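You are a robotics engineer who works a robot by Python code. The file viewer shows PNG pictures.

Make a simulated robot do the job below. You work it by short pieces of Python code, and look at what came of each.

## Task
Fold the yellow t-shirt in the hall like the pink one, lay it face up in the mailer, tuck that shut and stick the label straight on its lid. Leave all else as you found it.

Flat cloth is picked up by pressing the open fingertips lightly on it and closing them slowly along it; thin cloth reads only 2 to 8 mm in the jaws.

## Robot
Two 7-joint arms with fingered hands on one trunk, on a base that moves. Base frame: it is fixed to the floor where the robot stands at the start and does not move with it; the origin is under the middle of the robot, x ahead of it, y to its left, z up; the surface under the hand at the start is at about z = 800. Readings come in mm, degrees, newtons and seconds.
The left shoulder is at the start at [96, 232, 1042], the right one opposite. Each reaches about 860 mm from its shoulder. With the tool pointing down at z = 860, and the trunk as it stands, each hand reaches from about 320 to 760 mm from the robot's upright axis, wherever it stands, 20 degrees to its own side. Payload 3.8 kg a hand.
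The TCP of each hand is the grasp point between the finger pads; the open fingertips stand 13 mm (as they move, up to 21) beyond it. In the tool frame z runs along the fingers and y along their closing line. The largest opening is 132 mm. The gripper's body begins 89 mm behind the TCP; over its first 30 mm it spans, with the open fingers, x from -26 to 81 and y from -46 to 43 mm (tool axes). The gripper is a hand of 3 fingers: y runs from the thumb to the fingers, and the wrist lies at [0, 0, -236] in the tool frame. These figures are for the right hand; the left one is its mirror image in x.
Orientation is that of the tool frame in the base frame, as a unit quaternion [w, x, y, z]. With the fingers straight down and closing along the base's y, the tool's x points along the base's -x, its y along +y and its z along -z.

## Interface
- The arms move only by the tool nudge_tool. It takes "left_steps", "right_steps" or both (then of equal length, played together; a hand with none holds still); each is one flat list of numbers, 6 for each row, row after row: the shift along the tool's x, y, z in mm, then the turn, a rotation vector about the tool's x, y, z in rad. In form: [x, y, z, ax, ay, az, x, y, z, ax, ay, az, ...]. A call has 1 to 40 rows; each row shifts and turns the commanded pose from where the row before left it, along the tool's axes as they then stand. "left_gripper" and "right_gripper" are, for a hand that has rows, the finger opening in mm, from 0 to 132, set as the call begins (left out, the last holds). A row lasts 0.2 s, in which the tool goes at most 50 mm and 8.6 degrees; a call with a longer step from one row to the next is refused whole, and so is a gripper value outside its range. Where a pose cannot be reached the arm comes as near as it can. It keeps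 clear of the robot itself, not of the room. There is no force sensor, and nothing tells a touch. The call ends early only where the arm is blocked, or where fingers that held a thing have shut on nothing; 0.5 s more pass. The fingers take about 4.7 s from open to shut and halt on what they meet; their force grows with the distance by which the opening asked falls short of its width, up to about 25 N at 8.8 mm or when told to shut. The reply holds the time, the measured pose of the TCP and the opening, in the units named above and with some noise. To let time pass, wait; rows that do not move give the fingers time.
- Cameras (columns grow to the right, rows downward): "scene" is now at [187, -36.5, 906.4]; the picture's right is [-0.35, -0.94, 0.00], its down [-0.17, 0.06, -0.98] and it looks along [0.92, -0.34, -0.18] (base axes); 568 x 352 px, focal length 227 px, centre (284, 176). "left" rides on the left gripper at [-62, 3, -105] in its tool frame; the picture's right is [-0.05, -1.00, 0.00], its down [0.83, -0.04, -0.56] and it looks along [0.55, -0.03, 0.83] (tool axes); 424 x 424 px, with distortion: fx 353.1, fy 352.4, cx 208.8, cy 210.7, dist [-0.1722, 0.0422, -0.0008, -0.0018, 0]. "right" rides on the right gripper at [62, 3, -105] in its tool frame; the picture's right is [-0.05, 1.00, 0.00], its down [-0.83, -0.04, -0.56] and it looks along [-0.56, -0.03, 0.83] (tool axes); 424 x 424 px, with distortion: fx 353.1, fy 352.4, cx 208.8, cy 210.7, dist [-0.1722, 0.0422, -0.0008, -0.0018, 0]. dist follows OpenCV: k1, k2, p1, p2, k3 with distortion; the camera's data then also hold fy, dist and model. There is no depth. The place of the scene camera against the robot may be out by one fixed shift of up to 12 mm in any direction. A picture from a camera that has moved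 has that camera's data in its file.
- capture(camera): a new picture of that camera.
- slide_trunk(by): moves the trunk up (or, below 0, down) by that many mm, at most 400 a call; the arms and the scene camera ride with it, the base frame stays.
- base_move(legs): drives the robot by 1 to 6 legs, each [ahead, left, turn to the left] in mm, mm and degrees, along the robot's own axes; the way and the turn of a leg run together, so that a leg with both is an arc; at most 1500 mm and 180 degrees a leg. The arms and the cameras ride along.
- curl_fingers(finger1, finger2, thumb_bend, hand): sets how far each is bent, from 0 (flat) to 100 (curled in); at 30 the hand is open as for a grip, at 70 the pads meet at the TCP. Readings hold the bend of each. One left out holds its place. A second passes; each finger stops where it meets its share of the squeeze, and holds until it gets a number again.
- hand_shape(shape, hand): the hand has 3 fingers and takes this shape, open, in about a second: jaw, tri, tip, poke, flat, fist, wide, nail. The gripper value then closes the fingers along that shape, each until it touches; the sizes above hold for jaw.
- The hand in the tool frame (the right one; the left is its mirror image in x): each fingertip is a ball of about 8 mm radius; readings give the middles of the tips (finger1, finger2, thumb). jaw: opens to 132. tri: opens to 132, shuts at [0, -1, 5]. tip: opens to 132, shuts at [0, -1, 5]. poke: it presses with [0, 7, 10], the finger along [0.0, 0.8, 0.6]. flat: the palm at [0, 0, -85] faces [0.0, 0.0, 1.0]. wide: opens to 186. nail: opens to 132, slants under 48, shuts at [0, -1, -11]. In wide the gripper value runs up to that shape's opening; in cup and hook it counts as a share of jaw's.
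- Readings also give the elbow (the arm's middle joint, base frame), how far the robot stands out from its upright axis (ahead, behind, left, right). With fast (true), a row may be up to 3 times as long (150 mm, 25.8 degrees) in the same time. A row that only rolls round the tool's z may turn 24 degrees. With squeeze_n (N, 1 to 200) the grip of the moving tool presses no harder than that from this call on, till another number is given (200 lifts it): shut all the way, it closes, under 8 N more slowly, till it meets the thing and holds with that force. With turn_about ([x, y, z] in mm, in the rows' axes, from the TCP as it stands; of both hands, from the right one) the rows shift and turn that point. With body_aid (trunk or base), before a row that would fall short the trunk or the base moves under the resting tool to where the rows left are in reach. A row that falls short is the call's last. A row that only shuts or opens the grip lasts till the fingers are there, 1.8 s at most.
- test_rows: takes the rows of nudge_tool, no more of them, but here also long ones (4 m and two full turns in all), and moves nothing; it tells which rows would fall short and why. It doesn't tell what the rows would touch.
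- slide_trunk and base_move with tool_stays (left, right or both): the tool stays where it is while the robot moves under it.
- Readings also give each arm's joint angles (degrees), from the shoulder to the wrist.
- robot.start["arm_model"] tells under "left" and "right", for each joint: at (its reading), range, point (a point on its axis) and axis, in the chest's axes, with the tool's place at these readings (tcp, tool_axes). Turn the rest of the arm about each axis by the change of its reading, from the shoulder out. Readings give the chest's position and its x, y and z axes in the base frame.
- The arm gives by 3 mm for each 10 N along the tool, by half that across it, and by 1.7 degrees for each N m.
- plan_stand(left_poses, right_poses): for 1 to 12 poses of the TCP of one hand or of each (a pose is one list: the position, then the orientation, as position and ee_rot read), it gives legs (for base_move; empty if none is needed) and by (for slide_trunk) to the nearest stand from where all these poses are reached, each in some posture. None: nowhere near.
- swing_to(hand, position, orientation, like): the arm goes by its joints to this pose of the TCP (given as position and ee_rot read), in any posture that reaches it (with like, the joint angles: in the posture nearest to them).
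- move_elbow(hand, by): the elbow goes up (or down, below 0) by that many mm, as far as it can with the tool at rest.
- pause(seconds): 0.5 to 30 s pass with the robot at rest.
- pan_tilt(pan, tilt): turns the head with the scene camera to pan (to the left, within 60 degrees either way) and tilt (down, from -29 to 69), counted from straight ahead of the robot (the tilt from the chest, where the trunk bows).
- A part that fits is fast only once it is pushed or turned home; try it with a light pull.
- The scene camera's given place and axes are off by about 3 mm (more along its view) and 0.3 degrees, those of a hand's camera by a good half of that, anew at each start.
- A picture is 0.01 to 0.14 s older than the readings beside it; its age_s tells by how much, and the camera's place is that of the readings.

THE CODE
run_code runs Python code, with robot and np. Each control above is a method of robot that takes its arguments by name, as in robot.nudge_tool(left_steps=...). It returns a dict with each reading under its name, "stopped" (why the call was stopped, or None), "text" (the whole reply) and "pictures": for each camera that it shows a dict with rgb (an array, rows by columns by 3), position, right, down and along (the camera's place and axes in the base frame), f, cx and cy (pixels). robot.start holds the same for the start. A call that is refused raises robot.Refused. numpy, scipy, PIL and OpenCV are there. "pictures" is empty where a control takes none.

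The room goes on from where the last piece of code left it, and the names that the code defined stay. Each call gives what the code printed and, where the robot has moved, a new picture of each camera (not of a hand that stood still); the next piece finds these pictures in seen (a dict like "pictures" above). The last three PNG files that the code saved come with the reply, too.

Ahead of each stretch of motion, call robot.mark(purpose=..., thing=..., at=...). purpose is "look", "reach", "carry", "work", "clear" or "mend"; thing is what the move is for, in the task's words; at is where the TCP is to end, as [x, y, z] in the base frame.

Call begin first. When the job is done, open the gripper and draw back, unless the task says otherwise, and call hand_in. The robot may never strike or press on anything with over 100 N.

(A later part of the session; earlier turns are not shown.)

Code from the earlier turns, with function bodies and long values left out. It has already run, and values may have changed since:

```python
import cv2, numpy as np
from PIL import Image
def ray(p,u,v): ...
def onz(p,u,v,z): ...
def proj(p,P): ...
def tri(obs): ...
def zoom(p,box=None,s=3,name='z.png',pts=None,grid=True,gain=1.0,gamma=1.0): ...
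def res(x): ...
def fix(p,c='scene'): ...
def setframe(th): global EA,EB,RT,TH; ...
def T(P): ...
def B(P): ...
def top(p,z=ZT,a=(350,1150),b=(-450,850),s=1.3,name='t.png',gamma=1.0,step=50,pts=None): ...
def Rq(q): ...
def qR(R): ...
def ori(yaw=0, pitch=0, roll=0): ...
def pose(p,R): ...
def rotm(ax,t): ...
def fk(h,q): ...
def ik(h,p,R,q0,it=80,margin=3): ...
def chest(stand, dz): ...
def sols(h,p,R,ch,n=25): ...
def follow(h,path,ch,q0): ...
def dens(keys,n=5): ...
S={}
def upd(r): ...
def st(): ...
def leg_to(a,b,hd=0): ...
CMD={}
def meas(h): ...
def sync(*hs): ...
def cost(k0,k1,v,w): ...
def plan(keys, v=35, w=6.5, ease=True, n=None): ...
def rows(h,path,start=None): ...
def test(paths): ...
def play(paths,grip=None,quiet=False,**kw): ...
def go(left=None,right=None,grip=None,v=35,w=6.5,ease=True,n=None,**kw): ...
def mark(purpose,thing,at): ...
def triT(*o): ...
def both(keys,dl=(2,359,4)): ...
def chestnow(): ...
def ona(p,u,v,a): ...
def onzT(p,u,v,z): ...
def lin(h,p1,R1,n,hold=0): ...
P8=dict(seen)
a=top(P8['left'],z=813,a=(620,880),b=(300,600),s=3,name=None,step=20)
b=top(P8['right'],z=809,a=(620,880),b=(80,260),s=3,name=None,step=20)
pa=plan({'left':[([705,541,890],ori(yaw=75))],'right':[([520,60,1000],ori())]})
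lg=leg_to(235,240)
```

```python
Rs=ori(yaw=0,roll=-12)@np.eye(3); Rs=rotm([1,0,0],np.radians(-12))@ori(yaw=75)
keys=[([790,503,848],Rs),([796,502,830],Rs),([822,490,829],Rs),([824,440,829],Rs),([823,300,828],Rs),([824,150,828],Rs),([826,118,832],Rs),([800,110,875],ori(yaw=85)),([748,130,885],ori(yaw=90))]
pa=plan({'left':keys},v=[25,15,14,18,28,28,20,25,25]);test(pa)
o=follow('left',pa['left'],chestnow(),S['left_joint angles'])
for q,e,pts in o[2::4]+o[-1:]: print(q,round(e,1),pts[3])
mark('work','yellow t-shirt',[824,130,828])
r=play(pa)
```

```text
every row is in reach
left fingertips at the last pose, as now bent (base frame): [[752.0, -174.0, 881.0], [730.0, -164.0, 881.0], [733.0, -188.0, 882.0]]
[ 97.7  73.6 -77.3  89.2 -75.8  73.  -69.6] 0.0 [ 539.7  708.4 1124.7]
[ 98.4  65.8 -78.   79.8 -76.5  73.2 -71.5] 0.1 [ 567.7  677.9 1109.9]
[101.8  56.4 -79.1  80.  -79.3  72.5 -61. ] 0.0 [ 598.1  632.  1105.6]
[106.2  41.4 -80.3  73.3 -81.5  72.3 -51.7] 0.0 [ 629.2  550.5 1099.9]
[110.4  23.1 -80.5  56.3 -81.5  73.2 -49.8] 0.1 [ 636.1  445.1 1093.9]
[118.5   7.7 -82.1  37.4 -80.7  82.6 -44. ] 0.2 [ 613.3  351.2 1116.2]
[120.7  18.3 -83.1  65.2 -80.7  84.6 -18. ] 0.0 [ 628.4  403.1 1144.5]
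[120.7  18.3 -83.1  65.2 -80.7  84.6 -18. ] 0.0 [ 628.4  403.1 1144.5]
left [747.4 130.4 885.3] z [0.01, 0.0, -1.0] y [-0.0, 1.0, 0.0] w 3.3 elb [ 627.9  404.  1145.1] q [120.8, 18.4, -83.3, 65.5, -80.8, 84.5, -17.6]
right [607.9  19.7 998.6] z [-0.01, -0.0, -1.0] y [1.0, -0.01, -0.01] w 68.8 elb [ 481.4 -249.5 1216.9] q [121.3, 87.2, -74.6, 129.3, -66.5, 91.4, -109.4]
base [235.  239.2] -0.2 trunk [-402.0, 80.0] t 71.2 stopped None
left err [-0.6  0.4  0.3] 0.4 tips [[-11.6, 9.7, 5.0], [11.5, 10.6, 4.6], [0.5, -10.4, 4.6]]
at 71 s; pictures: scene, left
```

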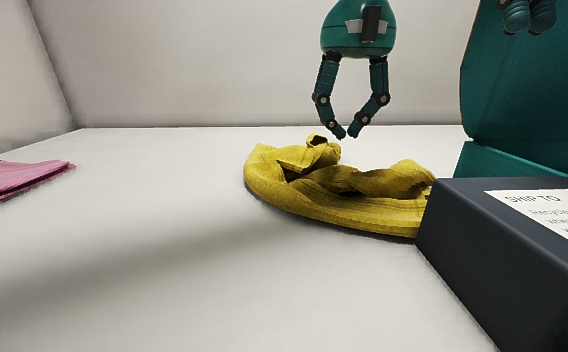

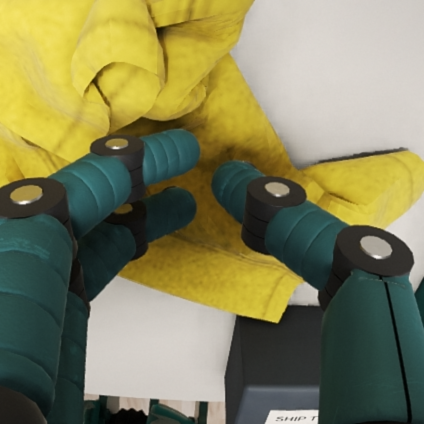

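```python
P9=dict(seen)
zoom(P9['scene'],(220,110,460,260),s=6,name='a.png')
mark('mend','yellow t-shirt',[850,170,1020])
r=go(left=[([850,170,1020],ori(yaw=90,pitch=0)@np.eye(3))],grip={'left':132},n=12) if False else None
Rl=rotm([0,1,0],np.radians(-22))@ori(yaw=90)
pa=plan({'left':[([800,190,1010],Rl)]},n=14);test(pa)
r=play(pa,grip={'left':120})
```

```text
every row is in reach
left fingertips at the last pose, as now bent (base frame): [[824.0, -140.0, 1010.0], [804.0, -131.0, 1001.0], [806.0, -155.0, 1006.0]]
left [ 799.4  189.9 1010.3] z [0.38, -0.0, -0.93] y [-0.0, 1.0, -0.0] w 118.8 elb [ 617.9  474.8 1227.2] q [131.2, 34.2, -82.8, 83.9, -91.3, 83.8, -11.2]
right [607.8  19.6 998.7] z [-0.01, -0.0, -1.0] y [1.0, -0.01, -0.01] w 68.8 elb [ 481.4 -249.5 1216.9] q [121.3, 87.2, -74.6, 129.3, -66.5, 91.4, -109.3]
base [235.  239.2] -0.2 trunk [-402.0, 80.0] t 74.3 stopped None
left err [-0.6 -0.1  0.3] 0.2 tips [[-11.9, 67.9, 5.1], [11.6, 67.8, 4.4], [-0.7, -69.0, 4.5]]
at 74 s; pictures: scene, left, a.png
```

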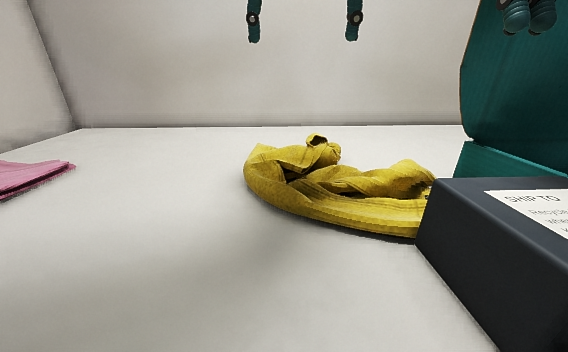

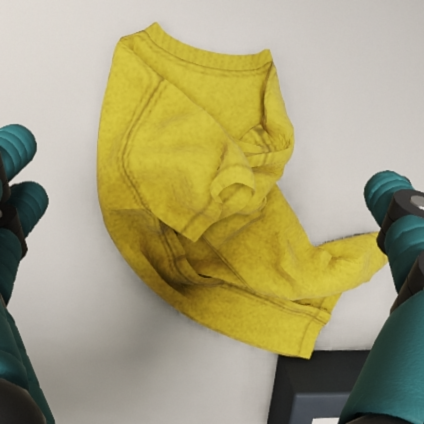

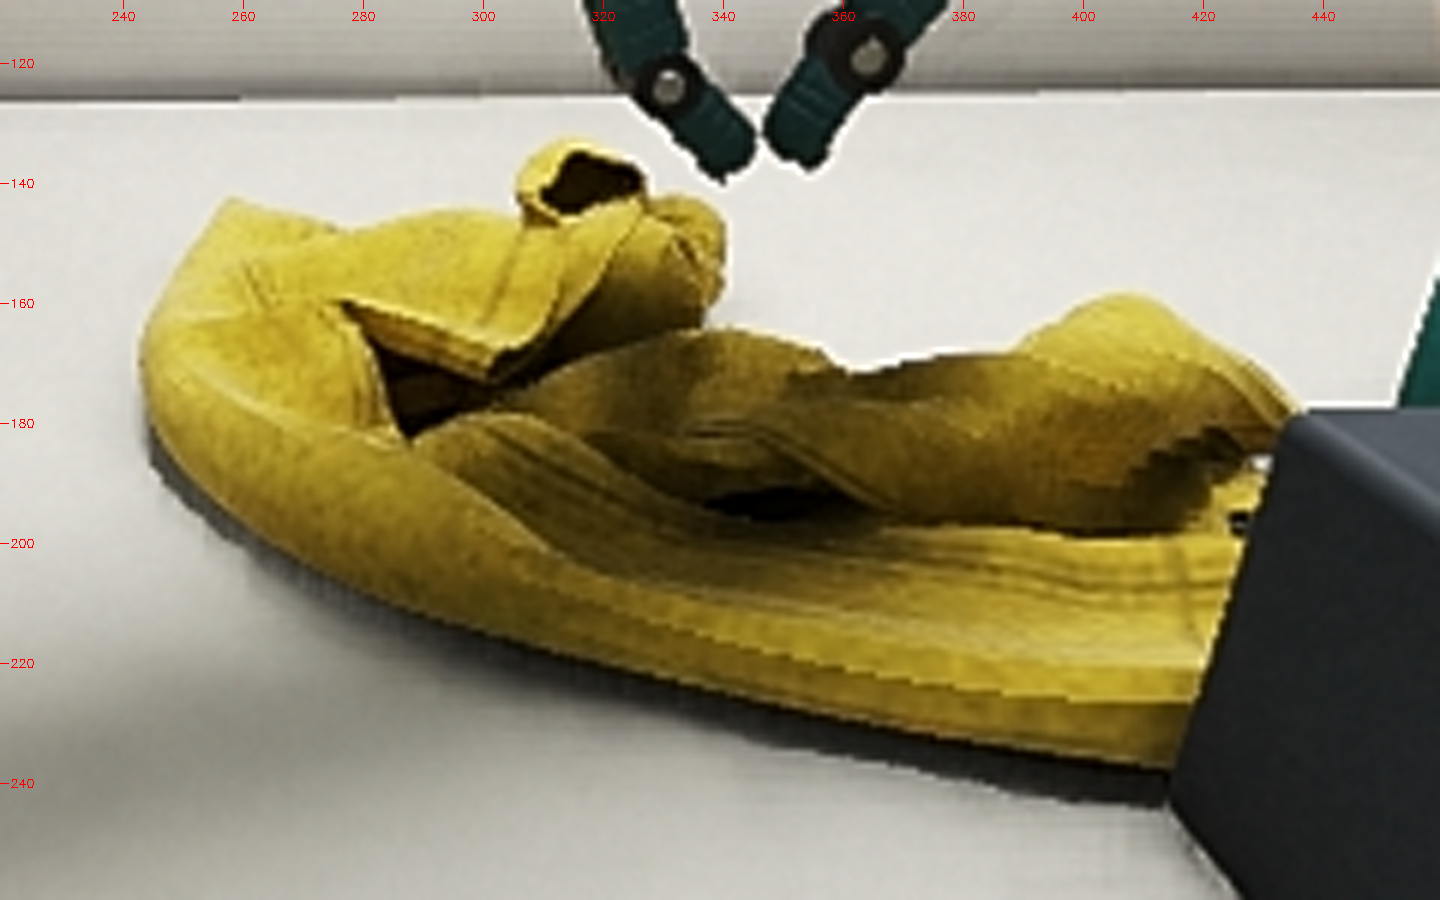

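```python
P10=dict(seen)
top(P10['left'],z=815,a=(560,1020),b=(-40,360),s=2.8,name='a.png',step=50)
zoom(P10['left'],(80,10,400,370),s=3,name='b.png')
zoom(P9['left'],s=2.5 and 2,name='c.png')
```

```text
at 74 s; pictures: a.png, b.png, c.png
```

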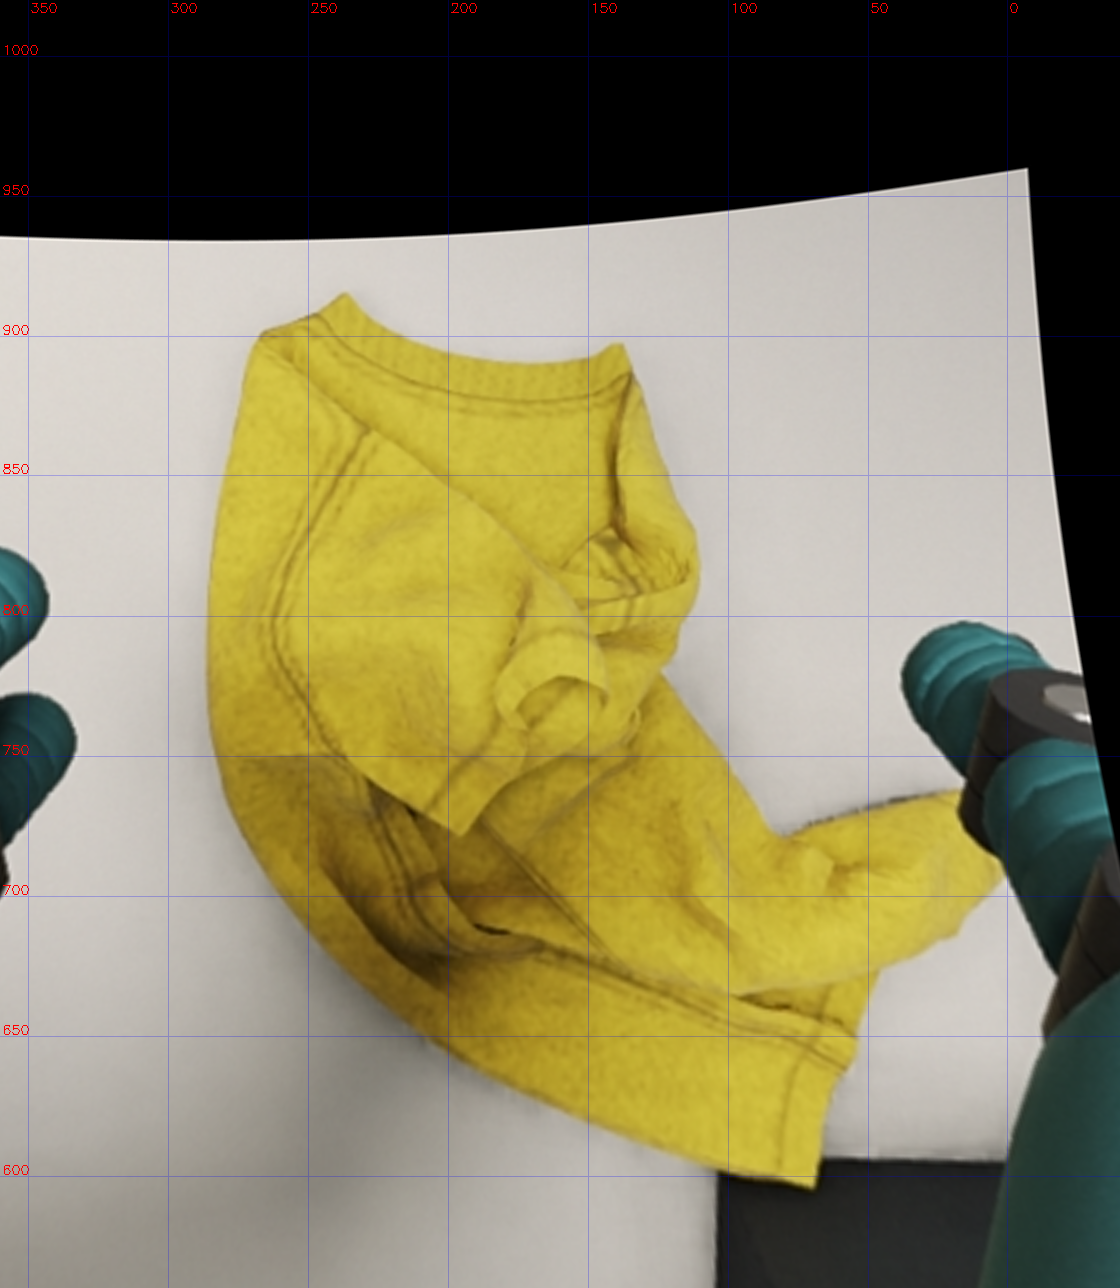

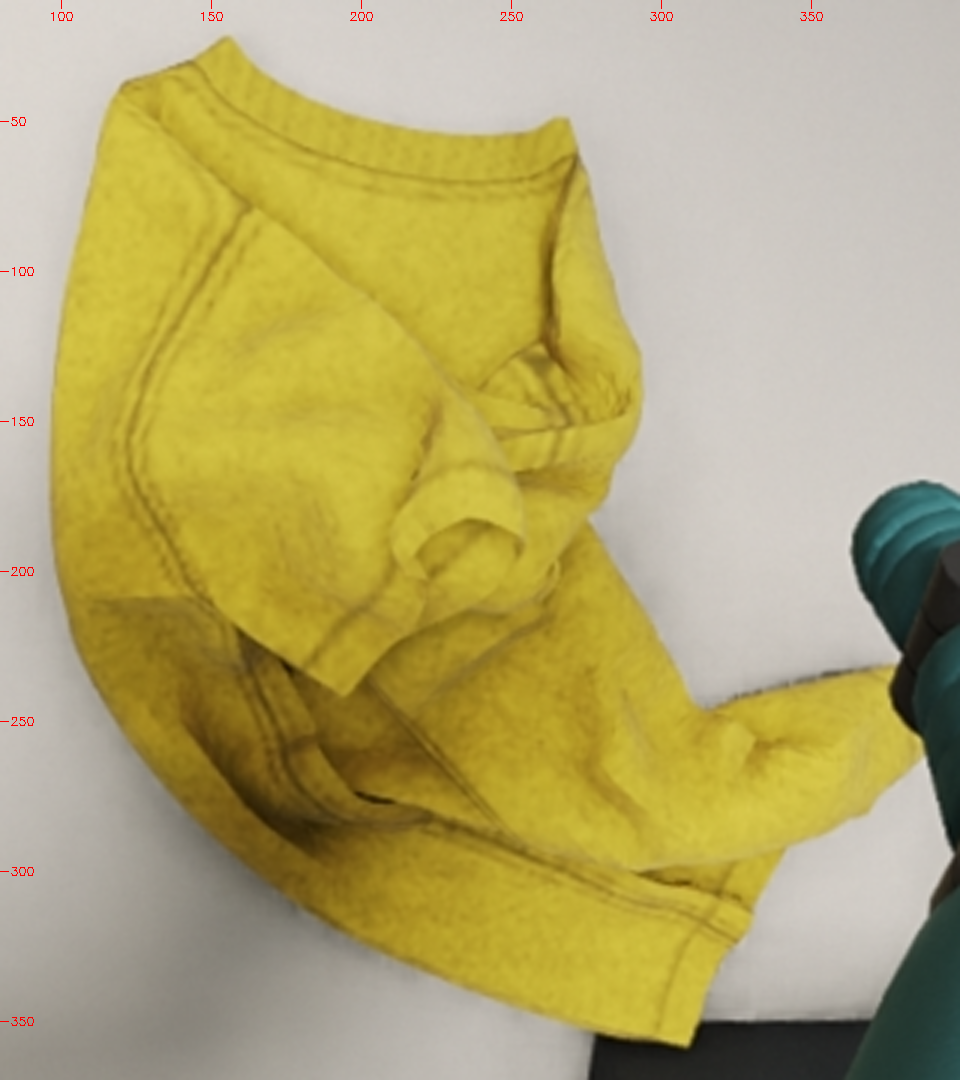

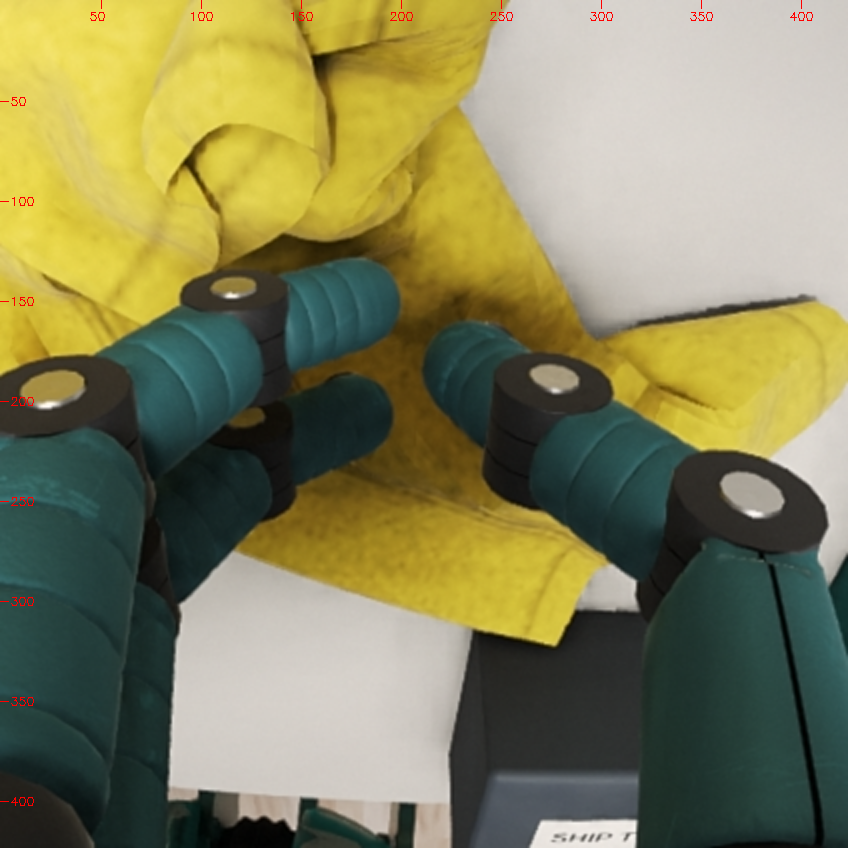

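```python
def RX(d): return rotm([1,0,0],np.radians(d))
def RY(d): return rotm([0,1,0],np.radians(d))
def RZ(d): return rotm([0,0,1],np.radians(d))
Rg=RX(-3)@ori(yaw=82)
mark('mend','yellow t-shirt',[860,270,816])
pa=plan({'left':[([858,268,900],Rg),([860,270,845],Rg)]},n=15);test(pa)
r=play(pa,grip={'left':42})
top(seen['left'],z=812,a=(760,940),b=(180,360),s=4,name='a.png',step=20)
```

```text
every row is in reach
left fingertips at the last pose, as now bent (base frame): [[941.0, -43.0, 837.0], [920.0, -32.0, 836.0], [859.0, -154.0, 845.0]]
left [859.  270.5 844.7] z [0.0, -0.05, -1.0] y [0.14, 0.99, -0.05] w 41.4 elb [ 637.9  481.4 1111.9] q [111.7, 30.1, -82.7, 54.2, -82.3, 81.3, -50.7]
right [607.9  19.6 998.7] z [-0.01, -0.0, -1.0] y [1.0, -0.01, -0.01] w 68.8 elb [ 481.4 -249.5 1216.9] q [121.3, 87.2, -74.6, 129.3, -66.5, 91.4, -109.3]
base [235.  239.2] -0.2 trunk [-402.0, 80.0] t 77.7 stopped None
left err [-1.   0.5 -0.3] 0.2 tips [[-12.1, 28.6, 5.2], [11.9, 28.8, 5.3], [0.5, -29.9, 3.3]]
at 78 s; pictures: scene, left, a.png
```

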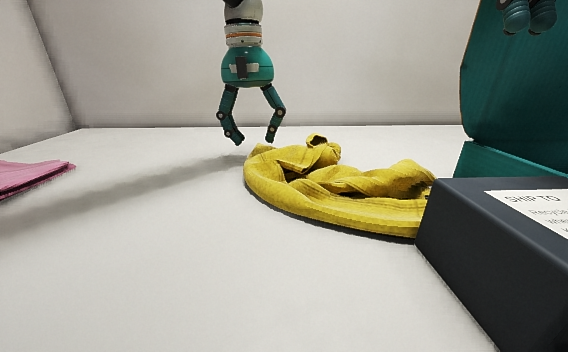

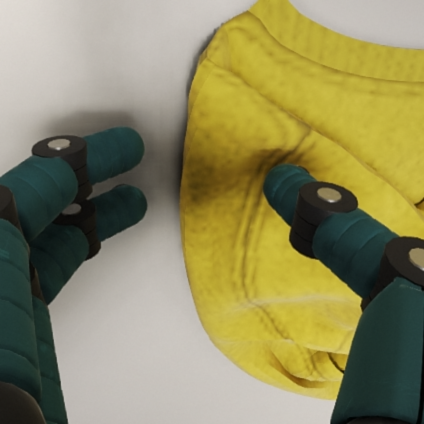

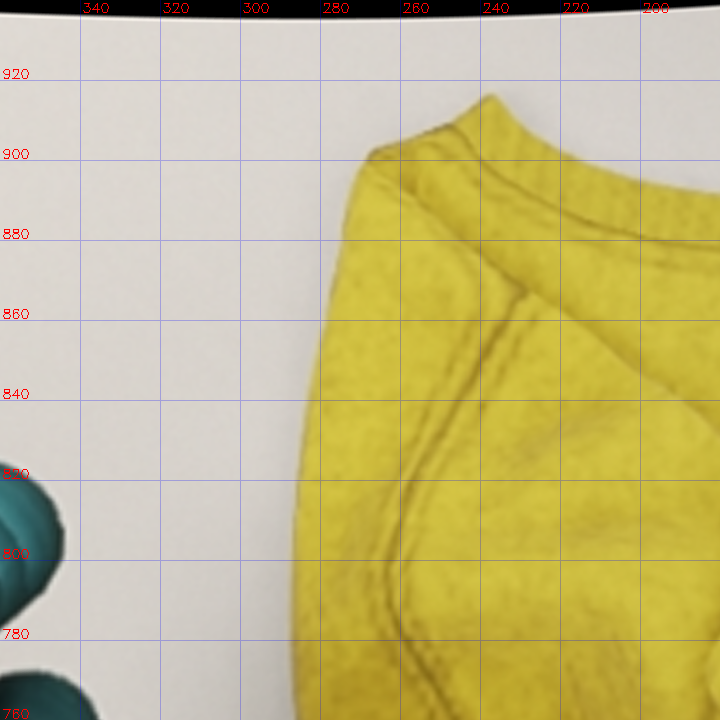

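```python
mark('mend','yellow t-shirt',[858,253,816])
r=go(left=[([861,271,824],Rg),([861,271,816],Rg)],v=[15,5])
r=play({'left':lin('left',[858.3,252,816.5],Rg,7,3)},grip={'left':0})
zoom(seen['left'],(120,80,300,280),s=5,name='a.png',gamma=0.7)
```

```text
left [860.6 271.  817.5] z [0.0, -0.05, -1.0] y [0.14, 0.99, -0.05] w 41.4 elb [ 637.4  477.9 1096. ] q [109.5, 28.7, -83.4, 52.4, -83.3, 79.0, -51.7]
right [607.9  19.7 998.7] z [-0.01, -0.0, -1.0] y [1.0, -0.01, -0.01] w 68.8 elb [ 481.4 -249.5 1216.9] q [121.3, 87.2, -74.6, 129.3, -66.5, 91.4, -109.3]
base [235.  239.2] -0.2 trunk [-402.0, 80.0] t 78.9 stopped None
left err [-0.4 -0.   1.5] 0.1 tips [[-12.1, 28.6, 5.2], [11.9, 28.8, 5.3], [0.5, -29.9, 3.3]]
left [857.5 251.4 818.2] z [0.0, -0.05, -1.0] y [0.14, 0.99, -0.05] w 0.0 elb [ 636.9  461.3 1096. ] q [110.1, 26.0, -83.3, 50.4, -83.4, 79.2, -50.9]
right [607.7  19.5 998.5] z [-0.01, -0.0, -1.0] y [1.0, -0.01, -0.01] w 68.8 elb [ 481.4 -249.5 1216.9] q [121.3, 87.2, -74.6, 129.3, -66.5, 91.4, -109.3]
base [235.  239.2] -0.2 trunk [-402.0, 80.0] t 81.3 stopped None
left err [-0.8 -0.6  1.7] 0.2 tips [[-12.3, 5.2, 6.5], [11.3, 5.6, 5.5], [-0.1, -10.9, 5.2]]
at 81 s; pictures: scene, left, a.png
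```

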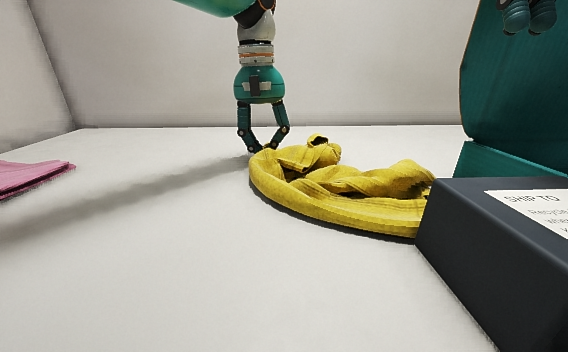

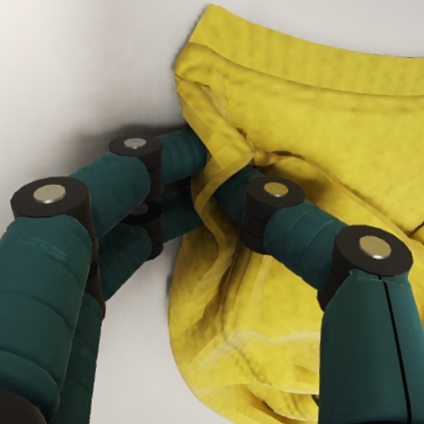

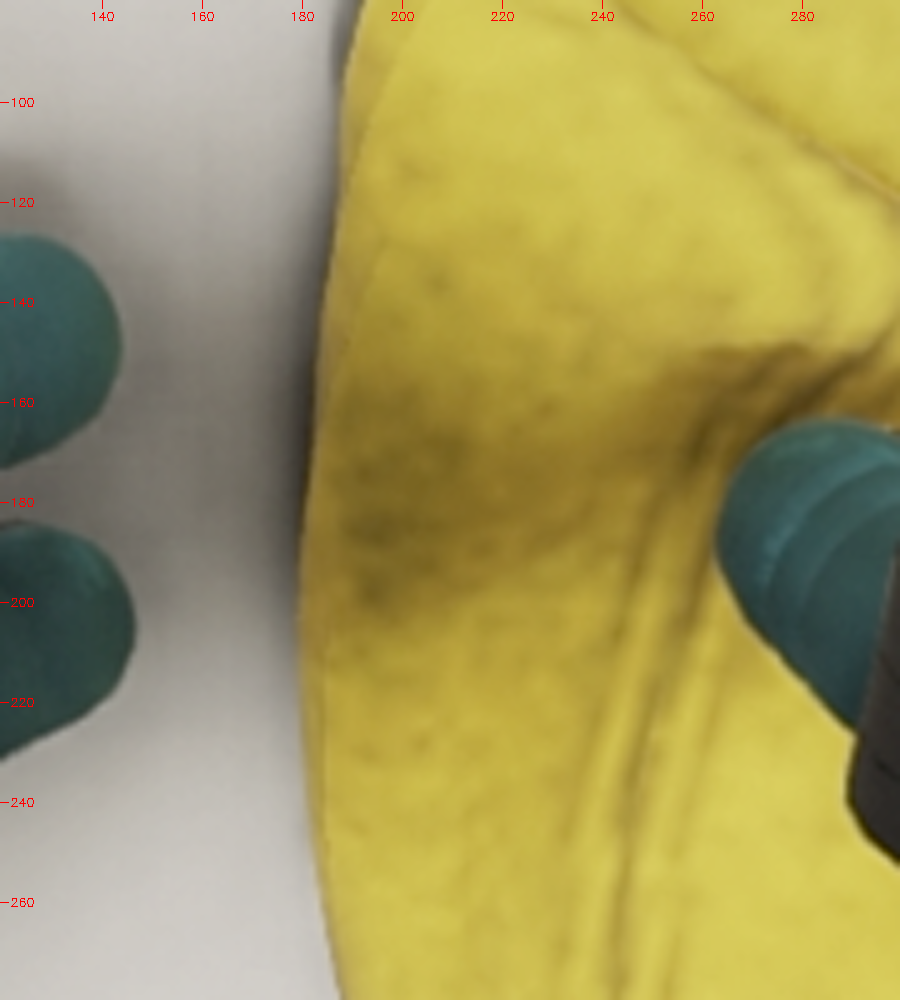

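```python
mark('mend','yellow t-shirt',[660,505,850])
pa=plan({'left':[([850,275,848],ori(yaw=90)),([815,360,858],ori(yaw=120)),([745,450,858],ori(yaw=155)),([660,505,850],ori(yaw=180))]},v=22);test(pa)
r=play(pa)
P11=r['pictures']
top(P11['scene'],z=806,a=(540,950),b=(0,650),s=2,name='c.png')
```

```text
every row is in reach
left fingertips at the last pose, as now bent (base frame): [[806.0, 214.0, 843.0], [796.0, 192.0, 845.0], [816.0, 196.0, 846.0]]
left [659.5 505.5 850.1] z [0.0, -0.0, -1.0] y [-1.0, 0.0, -0.0] w 0.0 elb [ 492.8  739.9 1170.9] q [107.5, 85.7, -90.1, 123.2, -86.4, 72.9, 60.3]
right [608.1  19.5 998.5] z [-0.01, -0.0, -1.0] y [1.0, -0.02, -0.01] w 68.8 elb [ 481.4 -249.5 1216.9] q [121.3, 87.2, -74.6, 129.3, -66.5, 91.4, -109.4]
base [235.  239.2] -0.2 trunk [-402.0, 80.0] t 86.0 stopped None
left err [-0.5  0.5  0.1] 0.2 tips [[-12.1, 5.2, 6.1], [12.3, 3.7, 4.7], [-0.6, -10.3, 4.4]]
Traceback (most recent call last):
  File "code41", line 6, in <module>
    top(P11['scene'],z=806,a=(540,950),b=(0,650),s=2,name='c.png')
        ~~~^^^^^^^^^
KeyError: 'scene'
at 86 s; pictures: scene, left
```

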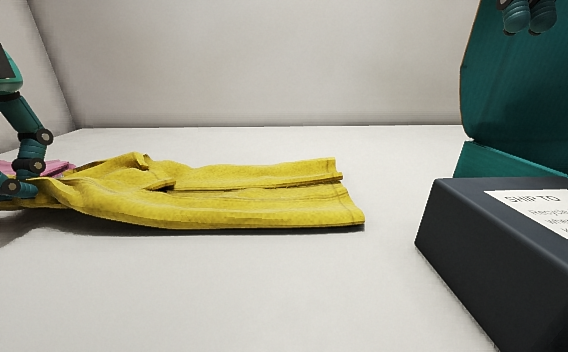

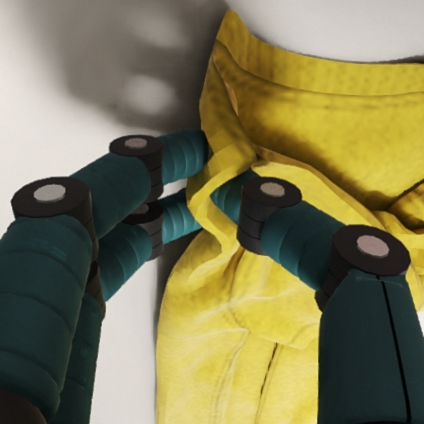

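```python
P11=dict(seen)
def cap(c): return robot.capture(camera=c)['pictures'][c]
top(P11['scene'],z=806,a=(540,950),b=(0,650),s=2,name='c.png')
zoom(P11['scene'],(0,130,380,250),s=5,name='a.png')
zoom(P11['left'],s=2,name='b.png')
```

```text
at 86 s; pictures: c.png, a.png, b.png
```

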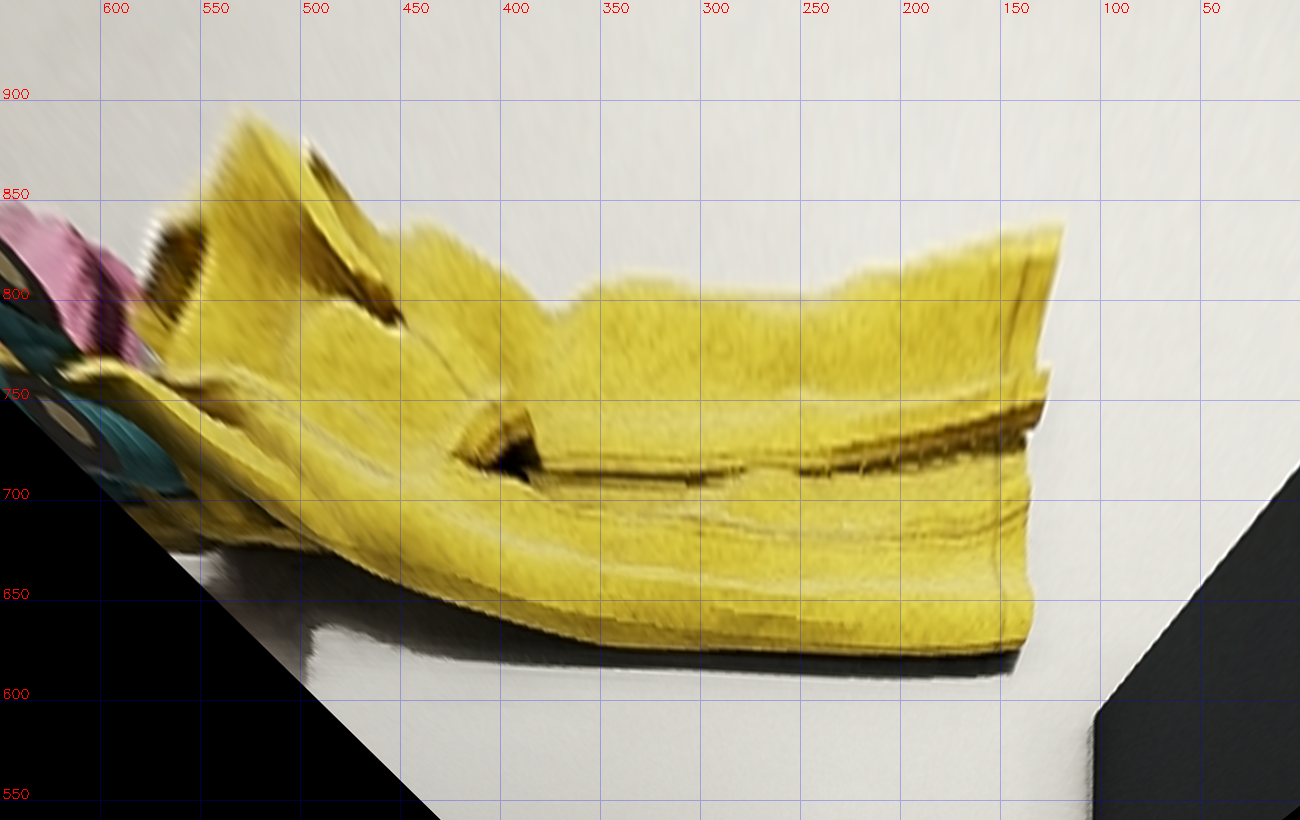

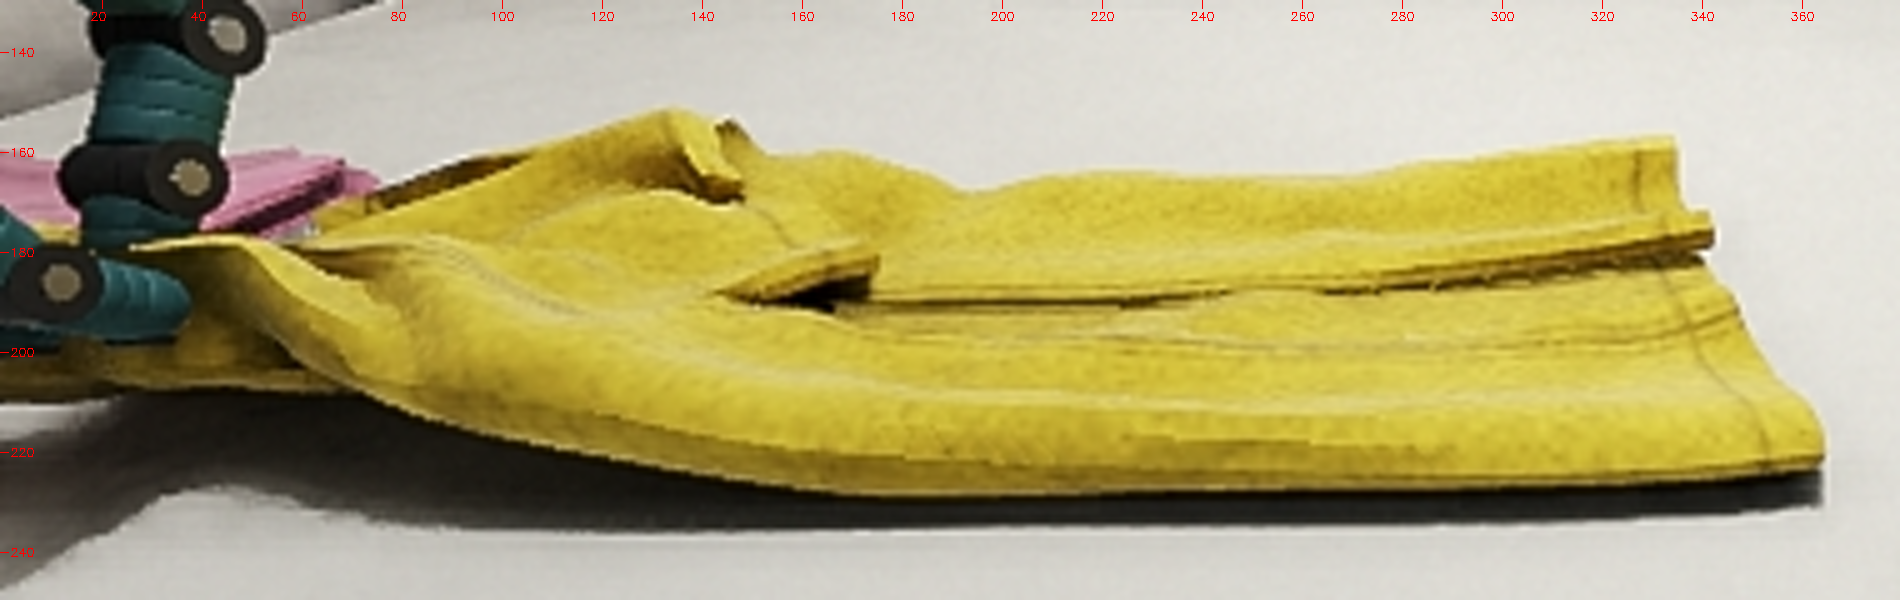

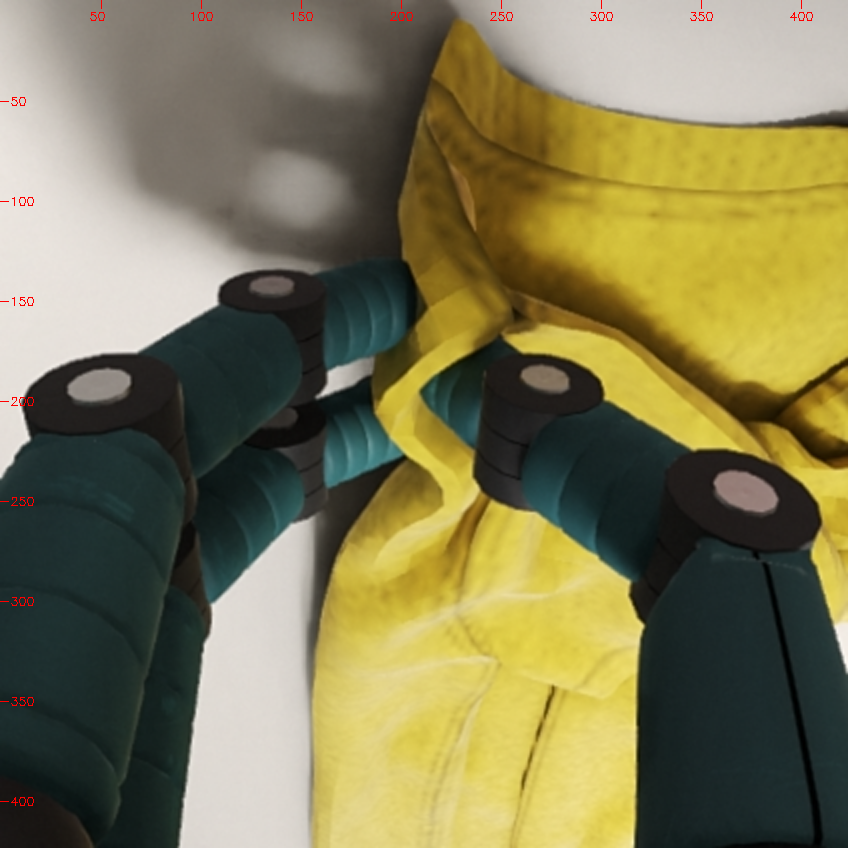

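```python
mark('mend','yellow t-shirt',[628,163,813])
Rr=ori(pitch=4)
pa=plan({'right':[([620,120,950],ori(pitch=2)),([628,160,880],Rr),([628,163,842],Rr)]});test(pa)
r=play(pa,grip={'right':42})
top(cap('right'),z=810,a=(560,740),b=(80,260),s=4,name='a.png',step=20)
```

```text
every row is in reach
right fingertips at the last pose, as now bent (base frame): [[685.0, -107.0, 840.0], [675.0, -129.0, 840.0], [600.0, -83.0, 835.0]]
left [659.6 505.2 849.6] z [-0.0, -0.0, -1.0] y [-1.0, 0.0, 0.0] w 0.0 elb [ 493.3  739.1 1172.1] q [107.2, 85.3, -90.3, 123.0, -86.5, 72.7, 60.2]
right [627.3 162.9 842.1] z [0.07, -0.0, -1.0] y [1.0, -0.0, 0.07] w 41.4 elb [ 604.9 -127.4 1148. ] q [111.3, 54.4, -87.1, 125.2, -94.8, 77.0, -84.3]
base [235.  239.2] -0.2 trunk [-402.0, 80.0] t 88.3 stopped None
right err [-0.7 -0.1  0.1] 0.1 tips [[11.7, 28.0, 5.7], [-11.7, 27.4, 5.1], [0.1, -30.2, 3.4]]
at 88 s; pictures: scene, right, a.png
```

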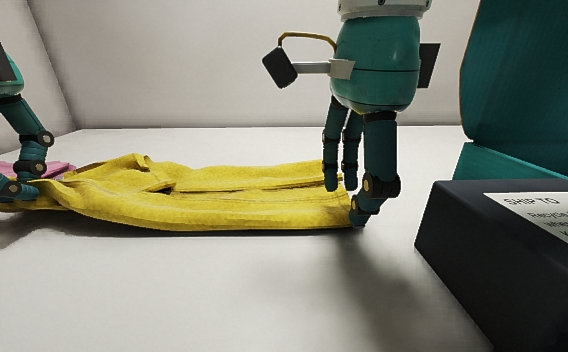

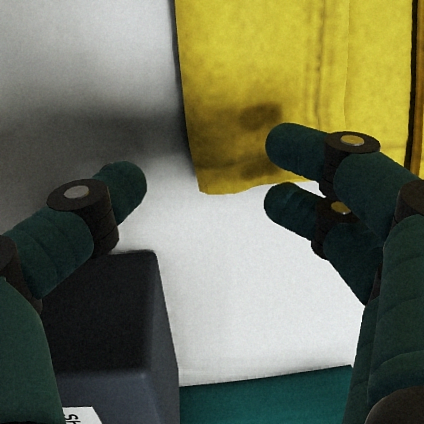

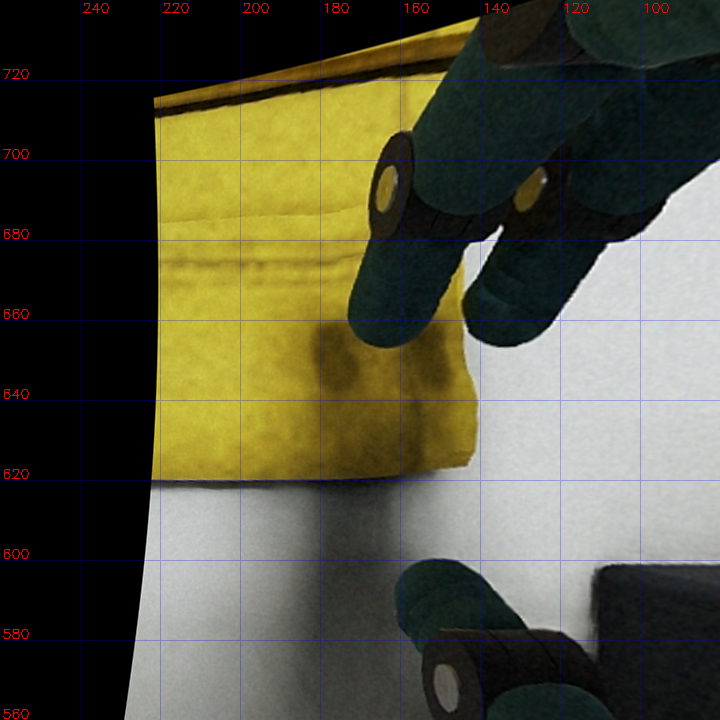

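```python
mark('mend','yellow t-shirt',[648,168,812])
r=go(right=[([629,168,820],Rr),([629,168,811],Rr)],v=[15,5],quiet=True);print(meas('right')[0]-CMD['right'][0])
r=play({'right':lin('right',[648,168,812],Rr,7,3)},grip={'right':0})
```

```text
[-0.5 -0.3  2.6]
left [659.2 505.3 849.6] z [-0.0, -0.0, -1.0] y [-1.0, 0.0, 0.0] w 0.0 elb [ 493.3  739.1 1172.1] q [107.2, 85.3, -90.3, 123.0, -86.6, 72.7, 60.2]
right [648.  168.2 815.3] z [0.07, 0.0, -1.0] y [1.0, -0.0, 0.07] w 0.0 elb [ 610.3 -119.6 1129.1] q [108.5, 52.0, -88.4, 120.0, -98.1, 75.4, -87.0]
base [235.  239.2] -0.2 trunk [-402.0, 80.0] t 92.3 stopped None
right err [-0.   0.2  3.3] 0.3 tips [[12.4, 6.9, 5.9], [-11.9, 7.2, 5.8], [0.3, -10.5, 5.3]]
at 92 s; pictures: scene, right
```

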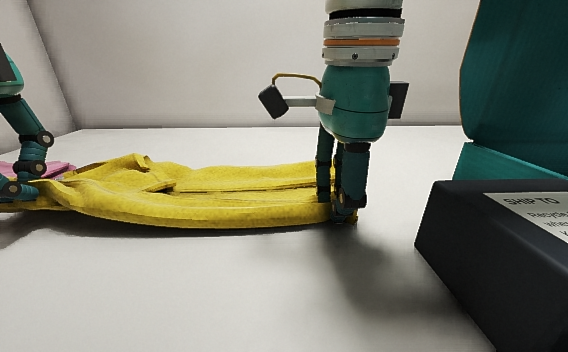

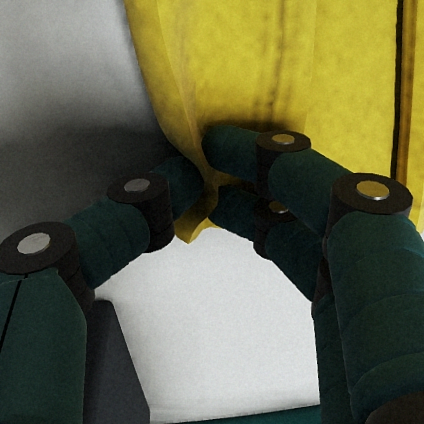

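```python
def two(keys,dl=(1,345,4)):
    return dict(left=[(np.array(p)+np.array(dl),RY(-t)@ori(yaw=180)) for p,t in keys],right=[(np.array(p,float),ori(pitch=t)) for p,t in keys])
pa=plan(two([([660,160,890],2),([730,158,1050],8),([850,158,1175],15)]),v=30);test(pa)
for h in pa:
    o=follow(h,pa[h],chestnow(),S[h+'_joint angles'])
    for q,e,pts in o[2::4]+o[-1:]: print(h,q,round(e,1),pts[3])
mark('mend','yellow t-shirt',[850,158,1175])
r=play(pa)
```

```text
every row is in reach
left fingertips at the last pose, as now bent (base frame): [[982.0, 135.0, 1171.0], [973.0, 113.0, 1173.0], [990.0, 119.0, 1177.0]]
right fingertips at the last pose, as now bent (base frame): [[854.0, -186.0, 1171.0], [843.0, -207.0, 1172.0], [836.0, -191.0, 1168.0]]
left [110.4  87.3 -88.4 124.3 -84.2  75.6  60.4] 0.0 [ 484.5  741.9 1184.1]
left [119.9  88.1 -82.8 118.8 -76.3  85.2  56.8] 0.0 [ 478.6  736.8 1212.1]
left [128.6  81.2 -78.9 100.6 -73.5  95.7  49. ] 0.0 [ 503.2  707.3 1239.1]
left [134.8  69.  -78.4  74.  -77.9 101.6  36.3] 0.1 [ 541.2  651.6 1265.1]
left [136.5  64.1 -78.8  63.7 -79.9 102.3  31. ] 0.0 [ 553.4  627.3 1272.8]
right [113.3  55.6 -84.3 118.9 -88.2  79.1 -92.2] 0.0 [ 602.4 -130.  1160. ]
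right [122.9  58.2 -78.3 111.4 -77.8  87.7 -99.9] 0.0 [ 589.6 -129.8 1211.9]
right [ 130.8   55.7  -75.5   94.8  -75.    95.8 -110.8] 0.0 [ 584.9 -107.9 1248.7]
right [ 137.4   46.9  -75.9   67.6  -78.9  101.2 -127.7] 0.1 [ 588.7  -54.5 1275.5]
right [ 139.2   42.6  -76.6   56.5  -80.7  101.9 -134.3] 0.0 [ 589.9  -29.2 1281.7]
left [ 850.2  503.7 1178.7] z [0.26, 0.0, -0.97] y [-0.97, 0.0, -0.26] w 0.0 elb [ 552.7  627.5 1273. ] q [137.4, 64.5, -79.6, 64.0, -79.5, 102.3, 30.9]
right [ 849.6  157.9 1175.5] z [0.26, -0.0, -0.97] y [0.97, -0.0, 0.26] w 0.0 elb [ 590.4  -29.  1279. ] q [139.4, 42.5, -75.8, 56.4, -81.4, 102.6, -134.1]
base [235.  239.2] -0.2 trunk [-402.0, 80.0] t 96.4 stopped None
left err [-0.8  0.7 -0.3] 0.2 tips [[-12.1, 5.2, 6.1], [12.3, 3.7, 4.7], [-0.6, -10.3, 4.4]]
right err [-0.4 -0.1  0.5] 0.3 tips [[12.4, 6.9, 5.9], [-12.2, 5.4, 5.0], [0.0, -7.9, 3.5]]
at 96 s; pictures: scene, right, left
```

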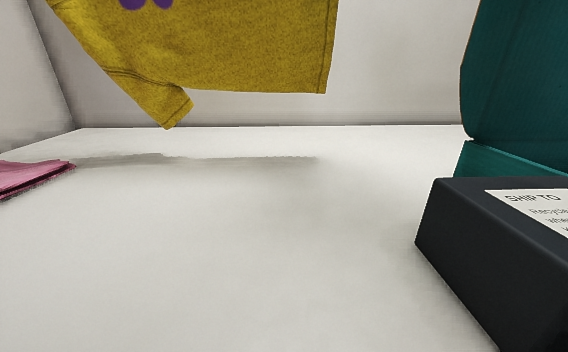

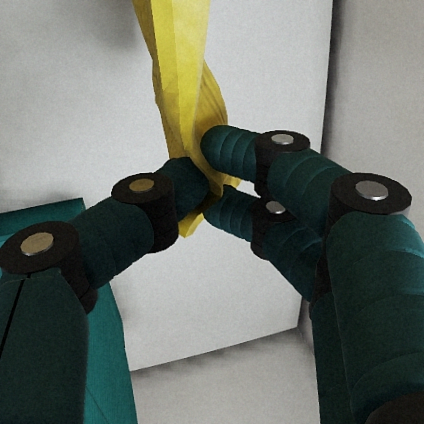

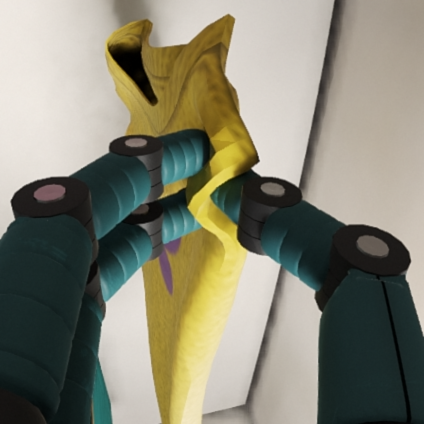

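```python
sc=cap('scene')
print(ona(sc,166,129,850),ona(sc,326,94,850))
keys=[([925,158,1160],28),([900,158,1115],28),([810,158,1030],28),([700,158,935],28),([625,158,872],28),([590,158,846],28)]
pa=plan(two(keys),v=24);test(pa)
for h in pa:
    o=follow(h,pa[h],chestnow(),S[h+'_joint angles'])
    for q,e,pts in o[2::4]+o[-1:]: print(h,q,round(e,1),pts[3])
```

```text
[850.  431.5 860. ] [850.  140.5 919.1]
left hand would fall short: row 20, 21, 22, 23, 24, 25 (row 20: joint 4 at its end (1 is at the shoulder); short by 9.0 mm and 0.0 degrees; the last pose is in reach with the trunk moved by 50.0 mm; with body_aid the robot looks for a place from which the rows are in reach)
right hand would fall short: row 23, 24 (row 23: joint 4 at its end (1 is at the shoulder); short by 10.0 mm and 0.0 degrees; the last pose is in reach with the trunk moved by 50.0 mm; with body_aid the robot looks for a place from which the rows are in reach)
left fingertips at the last pose, as now bent (base frame): [[745.0, 238.0, 841.0], [736.0, 216.0, 843.0], [752.0, 222.0, 850.0]]
right fingertips at the last pose, as now bent (base frame): [[617.0, -83.0, 844.0], [605.0, -104.0, 844.0], [599.0, -88.0, 838.0]]
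left [135.3  59.5 -80.2  54.9 -84.9  92.6  25.7] 0.0 [ 570.6  605.2 1263.7]
left [128.8  71.2 -80.6  80.9 -88.3  82.   39.2] 0.0 [ 544.5  666.4 1237.1]
left [124.2  82.3 -81.8 105.2 -91.6  76.8  52.4] 0.0 [ 504.1  714.4 1220.8]
left [119.5  90.8 -84.  124.9 -98.2  72.1  64.3] 0.0 [ 467.2  744.5 1207.6]
left [  83.    93.7  -52.2  141.  -108.8   76.9   73.8] 0.0 [ 441.6  771.4 1150.2]
left [  39.3   55.7   -2.3  141.  -122.8  112.    53.4] 47.1 [423.3 725.9 918.3]
left [  35.3   53.2   -0.9  141.  -124.5  112.    50.6] 61.0 [406.  721.7 902. ]
right [ 138.1   37.9  -77.9   46.2  -87.9   93.6 -141.3] 0.0 [ 599.    -4.6 1268.3]
right [ 132.1   48.6  -79.2   74.7  -92.3   85.3 -124.4] 0.0 [ 599.4  -69.9 1245.6]
right [ 128.2   56.3  -80.5   99.3  -95.8   82.9 -107.6] 0.0 [ 590.1 -114.3 1230.5]
right [ 124.6   59.5  -82.6  118.4 -101.5   81.7  -91.6] 0.0 [ 586.4 -134.7 1214.7]
right [ 120.4   58.1  -86.1  133.7 -110.1   83.1  -74.9] 0.0 [ 594.2 -133.3 1192.5]
right [  88.7   43.5  -64.2  139.9 -125.1  111.4  -74. ] 18.5 [ 604.1 -107.7 1019.8]
right [  90.    41.   -69.5  139.9 -125.9  111.4  -69.3] 28.5 [ 608.8  -93.  1018.1]
at 98 s; pictures: scene
```

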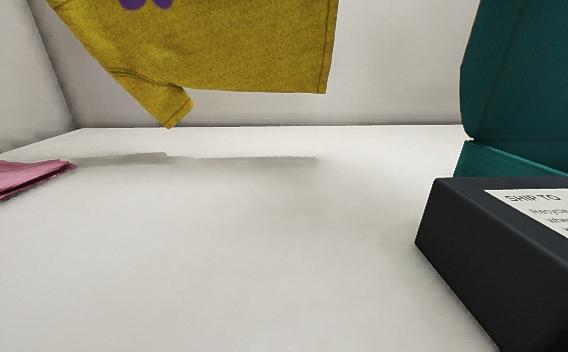

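```python
keys=[([915,158,1150],26),([895,158,1105],25),([810,158,1022],22),([705,158,930],18),([635,158,872],15),([600,158,848],14)]
pa=plan(two(keys),v=24)
t=robot.test_rows(left_steps=rows('left',pa['left']),right_steps=rows('right',pa['right']))['text'];print(t)
for h in pa:
    o=follow(h,pa[h],chestnow(),S[h+'_joint angles'])
    for q,e,pts in o[-5::2]: print(h,q,round(e,1),pts[3])
if t.startswith('every'):
    mark('mend','yellow t-shirt',[600,158,848]);r=play(pa)
```

```text
left hand would fall short: row 24 (row 24: joint 4, 6 at its end (1 is at the shoulder); short by 6.0 mm and 0.0 degrees; another posture of the arm reaches the last pose; with body_aid the robot looks for a place from which the rows are in reach)
left fingertips at the last pose, as now bent (base frame): [[753.0, 235.0, 844.0], [744.0, 212.0, 845.0], [761.0, 218.0, 850.0]]
right fingertips at the last pose, as now bent (base frame): [[625.0, -86.0, 844.0], [614.0, -108.0, 844.0], [607.0, -91.0, 842.0]]
left [111.7  93.9 -88.4 137.4 -99.1  70.3  71.4] 0.0 [ 452.7  757.7 1189.7]
left [ 151.4   87.3 -141.5  140.5 -103.4   52.6   78.8] 7.3 [ 457.8  726.8 1259.2]
left [ 148.6   86.8 -141.5  140.5 -103.4   51.6   78.6] 20.3 [ 463.1  726.6 1254. ]
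right [ 116.9   57.6  -85.1  129.8 -100.5   80.4  -80.3] 0.0 [ 597.5 -135.2 1175.8]
right [ 114.4   55.8  -87.1  135.4 -104.4   80.4  -73.1] 0.0 [ 603.1 -129.9 1160.3]
right [ 113.    54.3  -88.2  138.4 -106.8   80.9  -68.8] 0.2 [ 606.8 -124.9 1150.7]
at 98 s; pictures: scene
```

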